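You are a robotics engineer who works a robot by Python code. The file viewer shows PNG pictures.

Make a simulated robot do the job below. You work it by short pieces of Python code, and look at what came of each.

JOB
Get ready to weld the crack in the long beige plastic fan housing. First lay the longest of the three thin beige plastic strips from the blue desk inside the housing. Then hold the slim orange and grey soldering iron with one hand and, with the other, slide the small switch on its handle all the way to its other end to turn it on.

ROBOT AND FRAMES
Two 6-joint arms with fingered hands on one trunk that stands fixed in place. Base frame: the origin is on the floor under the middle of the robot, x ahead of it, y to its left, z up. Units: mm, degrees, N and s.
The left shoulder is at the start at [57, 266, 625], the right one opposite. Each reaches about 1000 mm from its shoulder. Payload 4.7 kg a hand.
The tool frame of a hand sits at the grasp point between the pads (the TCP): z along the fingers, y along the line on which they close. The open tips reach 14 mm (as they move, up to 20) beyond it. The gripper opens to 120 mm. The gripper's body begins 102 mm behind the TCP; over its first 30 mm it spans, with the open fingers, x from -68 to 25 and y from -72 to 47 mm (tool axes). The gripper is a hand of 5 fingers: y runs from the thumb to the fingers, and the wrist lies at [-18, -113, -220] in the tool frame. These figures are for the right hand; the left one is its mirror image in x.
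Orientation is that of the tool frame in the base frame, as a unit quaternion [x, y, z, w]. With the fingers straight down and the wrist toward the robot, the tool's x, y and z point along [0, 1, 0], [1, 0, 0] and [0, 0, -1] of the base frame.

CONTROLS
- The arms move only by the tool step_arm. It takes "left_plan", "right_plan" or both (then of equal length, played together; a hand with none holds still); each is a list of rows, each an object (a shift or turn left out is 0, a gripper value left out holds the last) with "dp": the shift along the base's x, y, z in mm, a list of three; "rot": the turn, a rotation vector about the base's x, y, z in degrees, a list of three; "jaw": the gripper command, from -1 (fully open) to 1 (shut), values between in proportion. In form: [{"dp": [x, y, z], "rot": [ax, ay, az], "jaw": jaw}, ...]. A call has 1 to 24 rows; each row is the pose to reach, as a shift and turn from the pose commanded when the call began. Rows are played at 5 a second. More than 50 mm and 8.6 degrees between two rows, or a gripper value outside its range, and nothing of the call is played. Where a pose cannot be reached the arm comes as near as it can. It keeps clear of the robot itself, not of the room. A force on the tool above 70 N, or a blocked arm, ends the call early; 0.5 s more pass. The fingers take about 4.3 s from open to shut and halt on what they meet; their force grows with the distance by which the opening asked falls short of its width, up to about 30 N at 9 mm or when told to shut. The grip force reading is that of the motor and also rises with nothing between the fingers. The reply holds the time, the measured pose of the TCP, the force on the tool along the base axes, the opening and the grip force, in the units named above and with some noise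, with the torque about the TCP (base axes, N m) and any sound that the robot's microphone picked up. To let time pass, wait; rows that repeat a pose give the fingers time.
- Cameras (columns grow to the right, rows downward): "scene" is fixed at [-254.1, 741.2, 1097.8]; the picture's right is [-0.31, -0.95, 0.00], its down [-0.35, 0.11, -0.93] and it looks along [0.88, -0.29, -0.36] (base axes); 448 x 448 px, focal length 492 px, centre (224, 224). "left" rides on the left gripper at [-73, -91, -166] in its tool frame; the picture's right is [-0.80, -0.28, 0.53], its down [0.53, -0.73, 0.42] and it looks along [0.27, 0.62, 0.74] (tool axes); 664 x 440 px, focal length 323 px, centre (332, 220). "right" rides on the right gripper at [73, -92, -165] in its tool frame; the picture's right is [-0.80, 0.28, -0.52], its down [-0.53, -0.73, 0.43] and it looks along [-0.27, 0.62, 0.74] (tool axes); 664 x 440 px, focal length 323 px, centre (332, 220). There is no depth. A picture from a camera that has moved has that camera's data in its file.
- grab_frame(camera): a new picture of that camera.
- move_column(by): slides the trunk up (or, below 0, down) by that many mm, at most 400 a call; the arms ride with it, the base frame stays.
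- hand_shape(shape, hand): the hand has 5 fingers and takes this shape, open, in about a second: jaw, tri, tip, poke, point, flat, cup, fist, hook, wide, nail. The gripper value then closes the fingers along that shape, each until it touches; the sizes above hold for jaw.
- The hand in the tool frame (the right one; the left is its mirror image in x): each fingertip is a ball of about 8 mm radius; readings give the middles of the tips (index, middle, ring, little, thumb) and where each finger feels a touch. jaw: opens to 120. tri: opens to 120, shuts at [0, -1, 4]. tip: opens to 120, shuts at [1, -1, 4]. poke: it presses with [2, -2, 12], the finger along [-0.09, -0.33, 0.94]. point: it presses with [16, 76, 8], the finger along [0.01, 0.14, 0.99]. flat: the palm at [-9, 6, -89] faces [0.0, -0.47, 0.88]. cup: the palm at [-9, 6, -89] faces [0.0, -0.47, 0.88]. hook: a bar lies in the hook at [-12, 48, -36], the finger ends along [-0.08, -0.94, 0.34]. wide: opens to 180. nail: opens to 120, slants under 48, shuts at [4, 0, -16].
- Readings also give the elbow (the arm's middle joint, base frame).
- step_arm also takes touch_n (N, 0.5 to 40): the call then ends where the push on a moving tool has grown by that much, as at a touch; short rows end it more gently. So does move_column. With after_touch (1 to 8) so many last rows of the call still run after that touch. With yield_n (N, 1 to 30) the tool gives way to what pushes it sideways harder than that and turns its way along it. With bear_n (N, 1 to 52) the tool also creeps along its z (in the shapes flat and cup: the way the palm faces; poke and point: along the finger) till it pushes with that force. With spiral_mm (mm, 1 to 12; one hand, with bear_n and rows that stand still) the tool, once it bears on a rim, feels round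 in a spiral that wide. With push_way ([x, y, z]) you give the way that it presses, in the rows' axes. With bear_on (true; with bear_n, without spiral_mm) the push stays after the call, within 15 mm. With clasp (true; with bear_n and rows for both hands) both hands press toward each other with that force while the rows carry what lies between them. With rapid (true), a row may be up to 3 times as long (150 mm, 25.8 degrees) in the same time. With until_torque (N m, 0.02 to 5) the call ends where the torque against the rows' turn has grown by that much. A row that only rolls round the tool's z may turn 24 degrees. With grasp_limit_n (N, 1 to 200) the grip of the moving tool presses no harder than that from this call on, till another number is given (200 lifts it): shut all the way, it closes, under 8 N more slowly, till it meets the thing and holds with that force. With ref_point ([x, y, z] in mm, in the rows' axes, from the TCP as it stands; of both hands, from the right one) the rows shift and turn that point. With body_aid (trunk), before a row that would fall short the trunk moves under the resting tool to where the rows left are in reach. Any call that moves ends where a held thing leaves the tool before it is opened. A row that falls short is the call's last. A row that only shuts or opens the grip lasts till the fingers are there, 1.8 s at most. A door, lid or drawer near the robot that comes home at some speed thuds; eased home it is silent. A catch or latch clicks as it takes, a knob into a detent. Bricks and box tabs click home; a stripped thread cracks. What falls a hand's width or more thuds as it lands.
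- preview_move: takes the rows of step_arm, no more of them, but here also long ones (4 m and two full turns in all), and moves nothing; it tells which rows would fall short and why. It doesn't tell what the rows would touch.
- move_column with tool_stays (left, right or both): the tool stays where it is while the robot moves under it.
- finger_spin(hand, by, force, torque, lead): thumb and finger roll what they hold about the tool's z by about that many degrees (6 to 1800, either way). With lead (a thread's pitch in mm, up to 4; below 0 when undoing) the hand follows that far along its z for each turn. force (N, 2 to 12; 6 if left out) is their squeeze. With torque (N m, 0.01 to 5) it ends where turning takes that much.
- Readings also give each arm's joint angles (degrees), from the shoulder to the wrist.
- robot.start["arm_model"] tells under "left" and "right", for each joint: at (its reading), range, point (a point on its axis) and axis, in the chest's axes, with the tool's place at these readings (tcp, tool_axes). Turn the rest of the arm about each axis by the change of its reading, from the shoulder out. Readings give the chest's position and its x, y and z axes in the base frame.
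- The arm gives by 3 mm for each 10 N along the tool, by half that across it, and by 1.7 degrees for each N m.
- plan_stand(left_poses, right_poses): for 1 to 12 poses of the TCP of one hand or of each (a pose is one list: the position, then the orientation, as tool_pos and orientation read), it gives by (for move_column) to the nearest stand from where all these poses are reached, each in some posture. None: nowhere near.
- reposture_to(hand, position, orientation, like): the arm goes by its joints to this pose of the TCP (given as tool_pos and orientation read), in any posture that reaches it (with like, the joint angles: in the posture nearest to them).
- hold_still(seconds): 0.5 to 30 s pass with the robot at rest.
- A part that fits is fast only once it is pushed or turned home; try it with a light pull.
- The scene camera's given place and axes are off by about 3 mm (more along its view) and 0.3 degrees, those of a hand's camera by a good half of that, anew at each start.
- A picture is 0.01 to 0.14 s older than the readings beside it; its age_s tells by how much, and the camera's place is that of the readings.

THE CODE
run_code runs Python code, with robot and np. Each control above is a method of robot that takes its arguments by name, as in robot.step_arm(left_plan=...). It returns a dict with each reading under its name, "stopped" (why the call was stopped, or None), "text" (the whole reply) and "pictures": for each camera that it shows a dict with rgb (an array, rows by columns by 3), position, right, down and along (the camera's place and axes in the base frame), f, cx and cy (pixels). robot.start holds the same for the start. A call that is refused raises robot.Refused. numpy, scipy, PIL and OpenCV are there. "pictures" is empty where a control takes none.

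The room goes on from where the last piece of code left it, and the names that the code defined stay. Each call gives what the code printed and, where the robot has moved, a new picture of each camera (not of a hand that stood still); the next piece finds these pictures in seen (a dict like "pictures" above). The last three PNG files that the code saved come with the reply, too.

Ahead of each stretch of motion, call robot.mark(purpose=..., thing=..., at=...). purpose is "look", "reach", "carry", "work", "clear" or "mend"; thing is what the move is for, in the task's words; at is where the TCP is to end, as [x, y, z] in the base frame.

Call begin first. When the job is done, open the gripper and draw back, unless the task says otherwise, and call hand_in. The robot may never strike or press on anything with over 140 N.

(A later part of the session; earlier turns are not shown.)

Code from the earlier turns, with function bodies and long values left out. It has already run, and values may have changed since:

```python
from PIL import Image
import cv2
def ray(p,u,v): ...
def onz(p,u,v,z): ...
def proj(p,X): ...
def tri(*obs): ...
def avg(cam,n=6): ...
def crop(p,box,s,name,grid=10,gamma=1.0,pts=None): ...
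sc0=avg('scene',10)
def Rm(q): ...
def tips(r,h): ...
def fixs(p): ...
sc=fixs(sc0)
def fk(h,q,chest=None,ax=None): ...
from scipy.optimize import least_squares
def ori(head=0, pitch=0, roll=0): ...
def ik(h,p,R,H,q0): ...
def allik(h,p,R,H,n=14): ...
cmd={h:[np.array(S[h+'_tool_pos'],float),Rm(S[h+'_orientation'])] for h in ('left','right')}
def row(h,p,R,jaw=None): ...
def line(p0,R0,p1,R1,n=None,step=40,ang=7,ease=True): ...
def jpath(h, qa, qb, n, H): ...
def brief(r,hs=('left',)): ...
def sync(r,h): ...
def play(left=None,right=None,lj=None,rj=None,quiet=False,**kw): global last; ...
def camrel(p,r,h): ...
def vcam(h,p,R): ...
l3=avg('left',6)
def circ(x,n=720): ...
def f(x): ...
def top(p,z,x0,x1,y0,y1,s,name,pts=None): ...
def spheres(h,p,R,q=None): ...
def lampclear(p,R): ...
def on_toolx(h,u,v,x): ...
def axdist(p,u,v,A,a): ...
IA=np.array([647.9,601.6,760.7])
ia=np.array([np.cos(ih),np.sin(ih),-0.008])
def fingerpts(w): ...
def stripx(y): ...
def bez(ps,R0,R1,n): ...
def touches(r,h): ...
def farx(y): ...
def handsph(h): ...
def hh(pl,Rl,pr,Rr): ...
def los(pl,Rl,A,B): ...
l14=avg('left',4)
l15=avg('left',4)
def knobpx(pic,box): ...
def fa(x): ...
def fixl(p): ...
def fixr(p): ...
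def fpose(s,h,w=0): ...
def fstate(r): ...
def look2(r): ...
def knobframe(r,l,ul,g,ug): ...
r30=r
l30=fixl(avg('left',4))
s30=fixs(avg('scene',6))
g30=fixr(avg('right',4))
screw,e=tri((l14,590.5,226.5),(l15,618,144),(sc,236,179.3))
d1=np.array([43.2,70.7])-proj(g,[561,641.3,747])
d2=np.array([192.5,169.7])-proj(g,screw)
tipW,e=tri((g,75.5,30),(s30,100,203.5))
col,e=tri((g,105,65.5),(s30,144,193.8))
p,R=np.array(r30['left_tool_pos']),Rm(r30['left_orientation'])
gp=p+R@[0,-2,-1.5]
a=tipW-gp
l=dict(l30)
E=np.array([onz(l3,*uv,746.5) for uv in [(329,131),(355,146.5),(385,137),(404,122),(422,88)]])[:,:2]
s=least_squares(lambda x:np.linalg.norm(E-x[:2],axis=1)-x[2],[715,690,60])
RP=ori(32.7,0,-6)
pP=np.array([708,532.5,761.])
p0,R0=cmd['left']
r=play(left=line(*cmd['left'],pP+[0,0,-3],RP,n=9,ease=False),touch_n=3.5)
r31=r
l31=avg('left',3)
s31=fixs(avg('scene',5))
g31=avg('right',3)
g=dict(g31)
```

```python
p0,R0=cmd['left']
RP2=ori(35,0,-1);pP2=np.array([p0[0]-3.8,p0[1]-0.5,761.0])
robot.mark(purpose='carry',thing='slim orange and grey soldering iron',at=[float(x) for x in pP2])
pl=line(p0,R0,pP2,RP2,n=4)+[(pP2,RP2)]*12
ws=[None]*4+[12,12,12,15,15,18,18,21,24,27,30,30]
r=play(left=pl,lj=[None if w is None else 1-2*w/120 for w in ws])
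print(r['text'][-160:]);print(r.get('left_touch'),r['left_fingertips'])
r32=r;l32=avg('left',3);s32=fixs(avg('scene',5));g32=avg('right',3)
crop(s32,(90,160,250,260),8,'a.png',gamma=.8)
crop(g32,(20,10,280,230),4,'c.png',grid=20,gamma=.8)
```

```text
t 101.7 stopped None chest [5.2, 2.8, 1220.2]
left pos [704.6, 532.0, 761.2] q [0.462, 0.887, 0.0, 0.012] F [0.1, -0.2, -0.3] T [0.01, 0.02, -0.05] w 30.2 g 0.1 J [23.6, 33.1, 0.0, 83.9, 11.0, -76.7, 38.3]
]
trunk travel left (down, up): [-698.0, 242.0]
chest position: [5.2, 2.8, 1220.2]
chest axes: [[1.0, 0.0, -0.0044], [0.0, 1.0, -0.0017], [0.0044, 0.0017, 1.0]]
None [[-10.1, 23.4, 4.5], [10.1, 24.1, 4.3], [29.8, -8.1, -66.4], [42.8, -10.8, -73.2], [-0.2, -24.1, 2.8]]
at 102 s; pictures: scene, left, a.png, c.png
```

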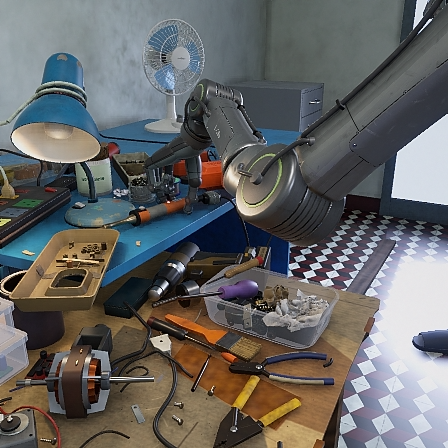

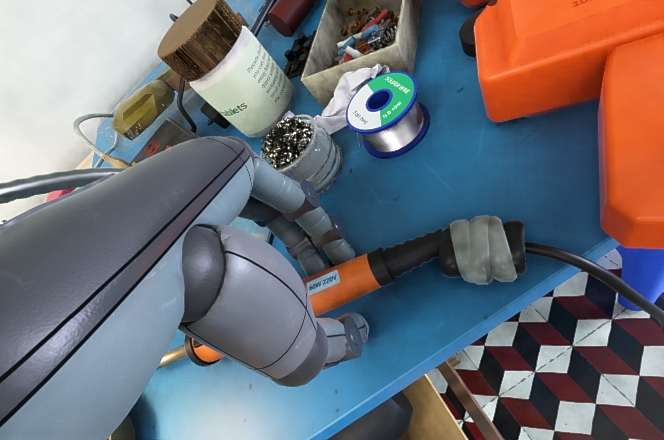

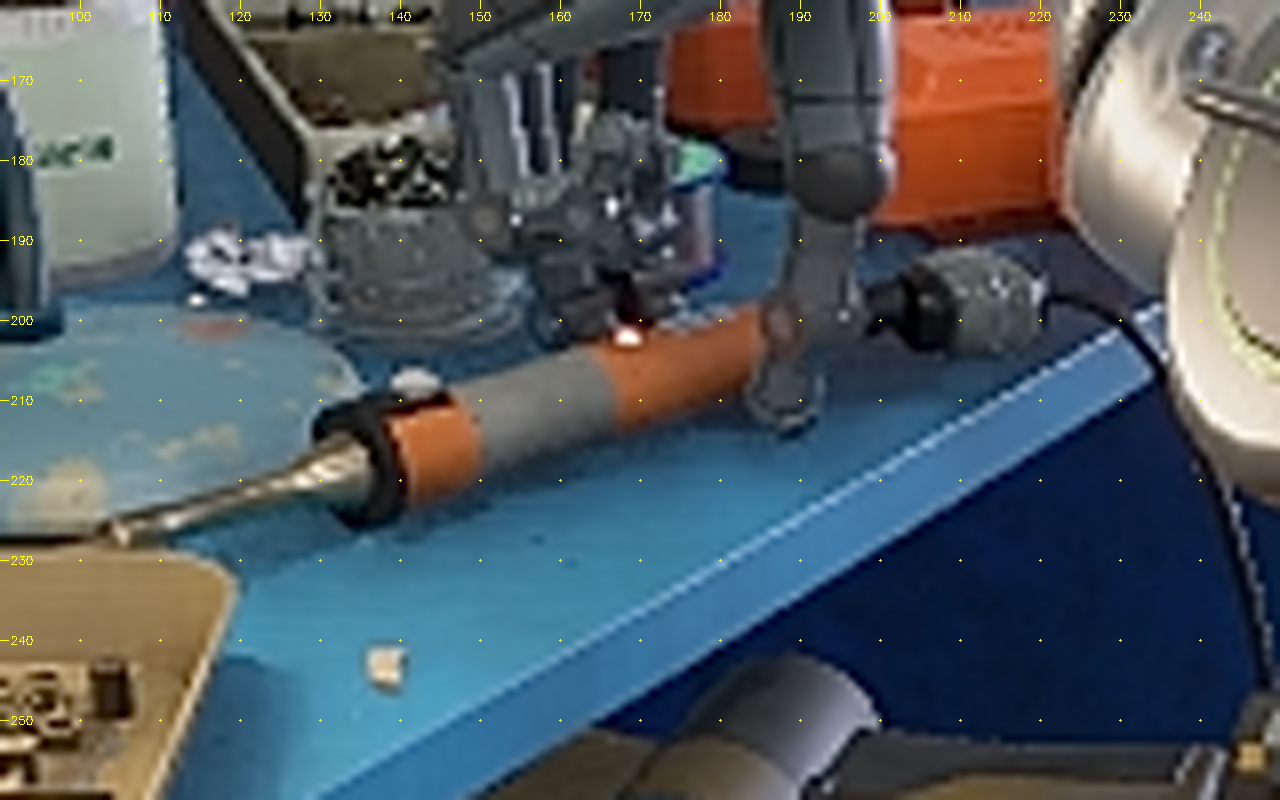

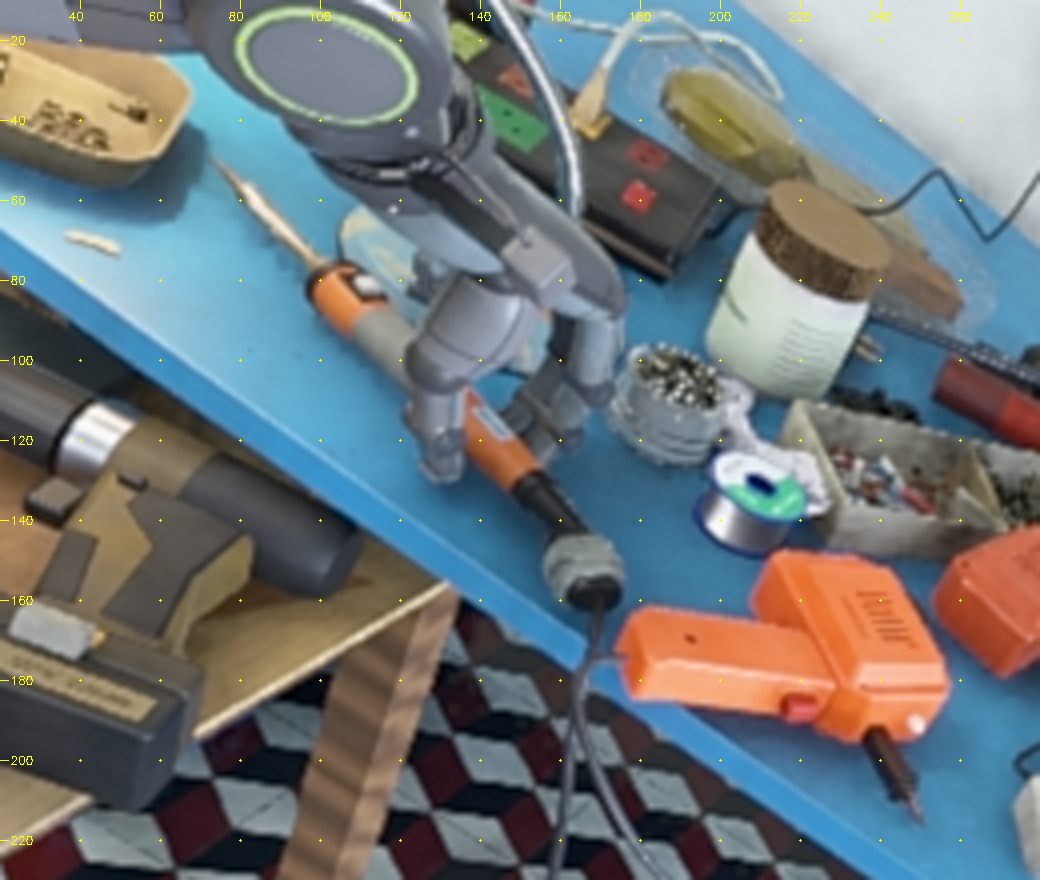

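```python
p0,R0=cmd['left'];pE=np.array([580,480,900.])
robot.mark(purpose='clear',thing='slim orange and grey soldering iron',at=[float(x) for x in pE])
pl=[(p0+[0,0,1],R0),(p0+[0,0,5],R0)]+bez([p0+[0,0,5],p0+[0,0,60],p0+[-10,-5,130],pE],R0,ori(38,0,0),12)
print(min(lampclear(*a)[0] for a in pl))
r=play(left=pl,lj=-1)
r=robot.hand_shape(shape='jaw',hand='right');last=r;brief(r,('left','right'))
l33=avg('left',6);s33=fixs(avg('scene',8));g33=avg('right',4)
u,v=proj(l33,[655,615,780]).astype(int)
crop(l33,(u-100,v-70,u+120,v+70),6,'a.png',grid=20)
a=np.hstack([sc0['rgb'],s33['rgb']]);Image.fromarray(cv2.resize(a,None,fx=2,fy=2,interpolation=cv2.INTER_CUBIC)).save('b.png')
crop(s33,(0,190,200,320),7,'c.png',grid=20)
```

```text
126.4
t 105.3 stopped None chest [4.8, 2.8, 1220.2]
left pos [581.1, 479.1, 897.7] q [0.439, 0.898, 0.004, 0.005] F [-0.1, -0.4, 0.2] T [0.01, -0.03, 0.0] w 115.1 g 0.1 J [18.6, 41.5, 0.0, 120.9, 17.8, -108.8, 51.1]
t 106.2 stopped None chest [4.8, 2.9, 1220.2]
left pos [580.9, 479.2, 897.8] q [0.44, 0.898, 0.003, 0.004] F [-0.2, 0.1, -0.6] T [0.02, 0.0, 0.01] w 115.1 g 0.1 J [18.7, 41.5, 0.0, 120.8, 17.9, -108.9, 51.1]
right pos [640.8, -10.7, 1090.5] q [0.35, 0.928, 0.12, 0.045] F [-0.1, 0.3, 0.2] T [-0.01, -0.02, 0.0] w 109.0 g 0.1 J [51.7, -0.4, 0.0, 114.7, 33.0, -111.2, -5.1]
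at 106 s; pictures: scene, right, left, a.png, b.png, c.png
```

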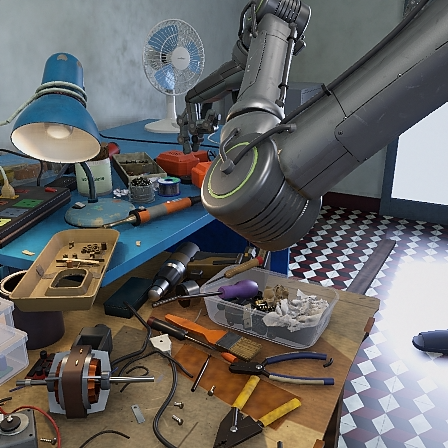

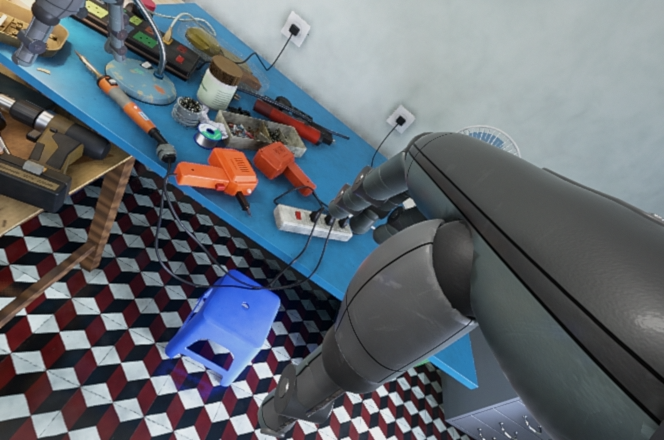

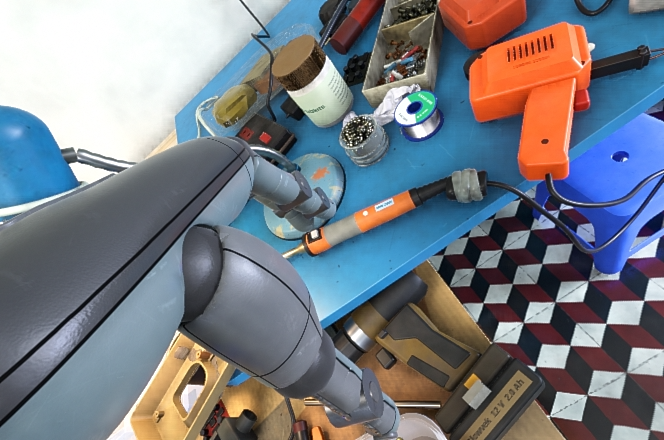

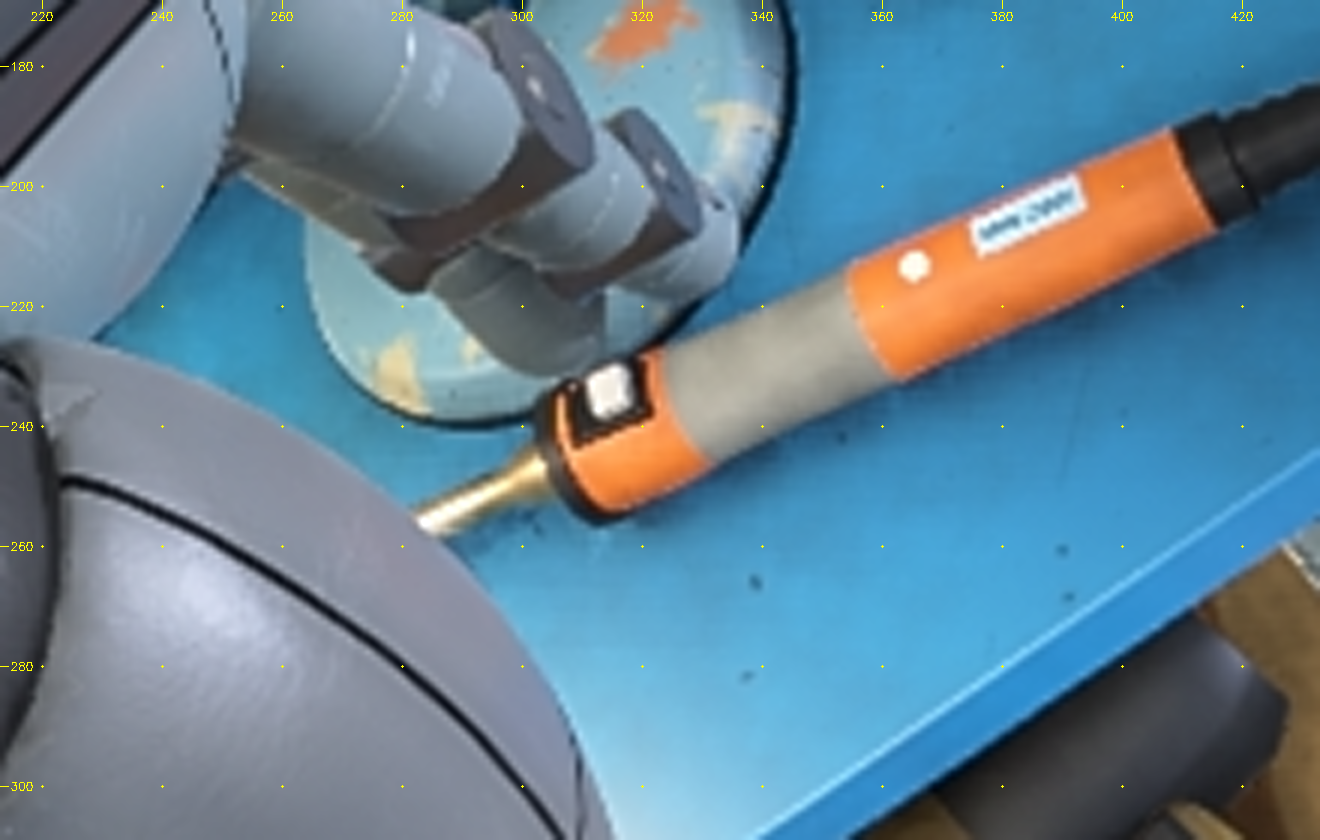

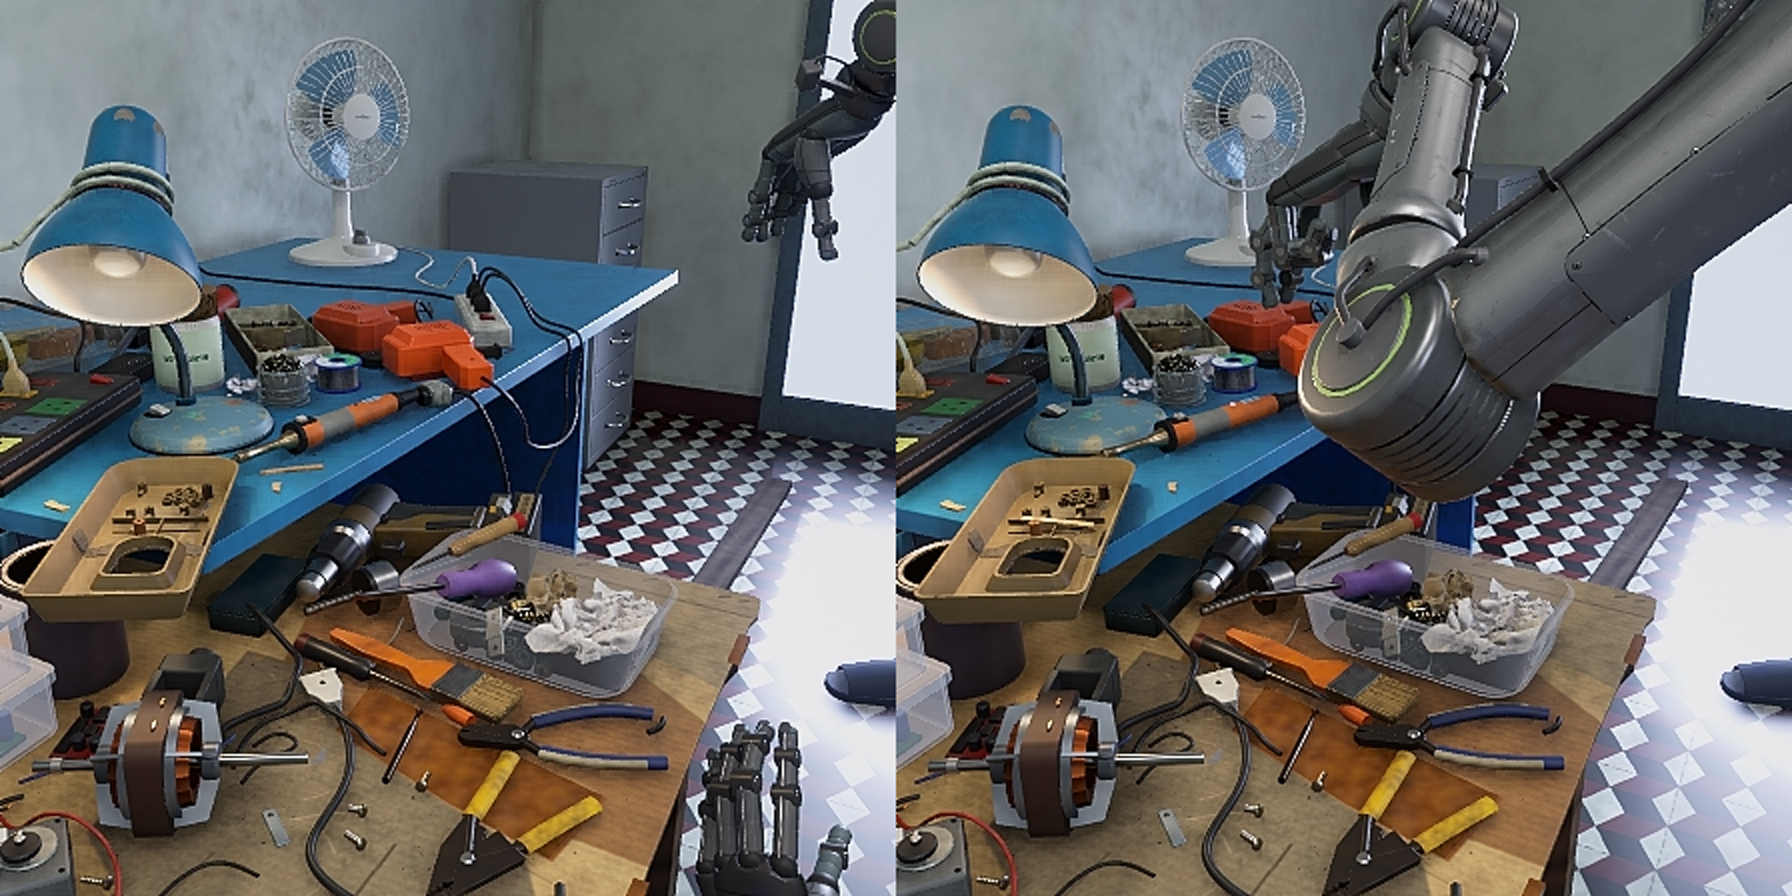

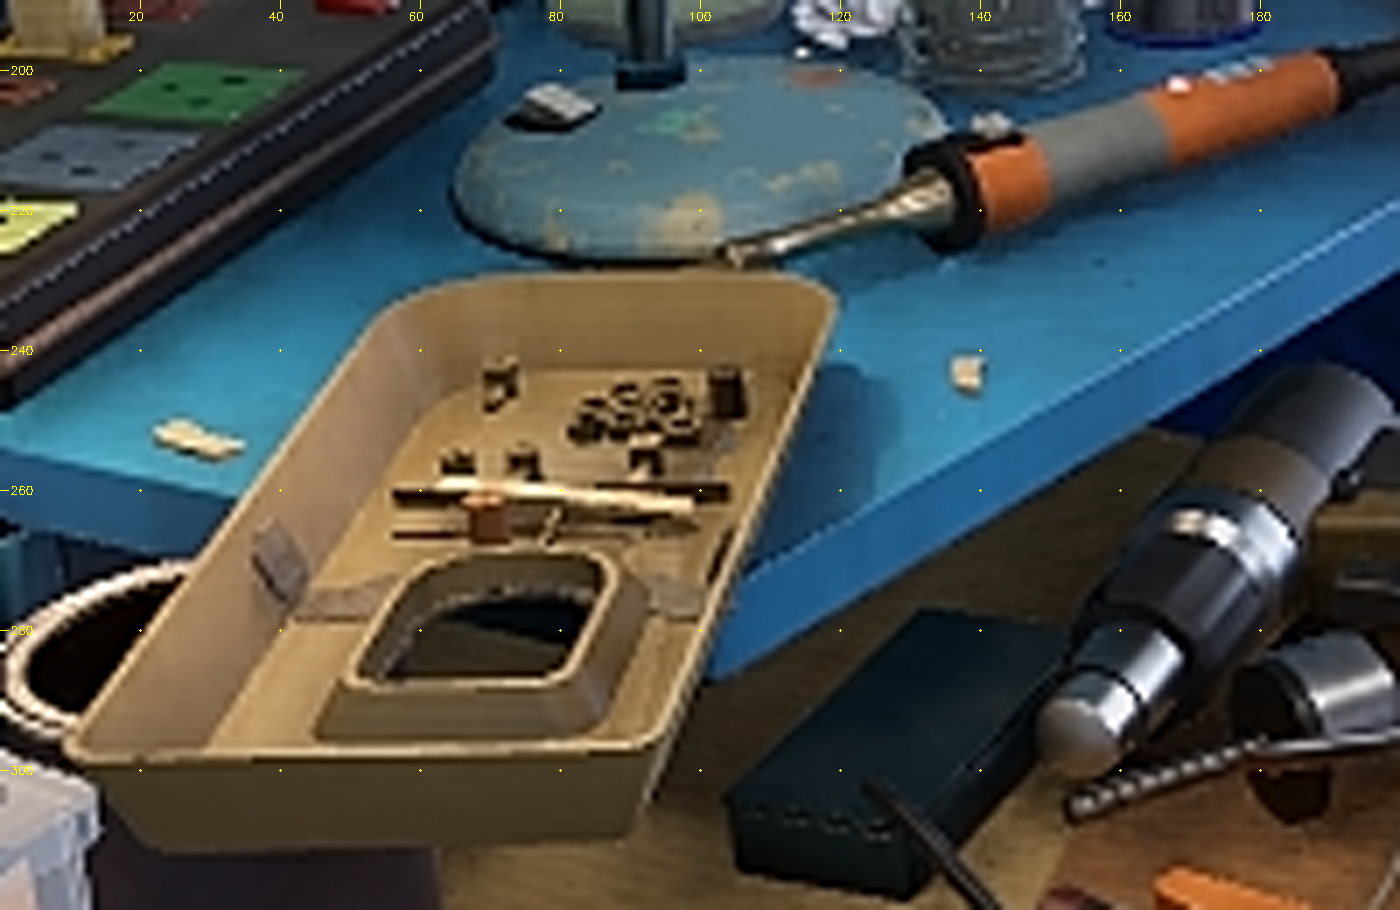

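Request:
hand_in()

```text
Handed in.
```

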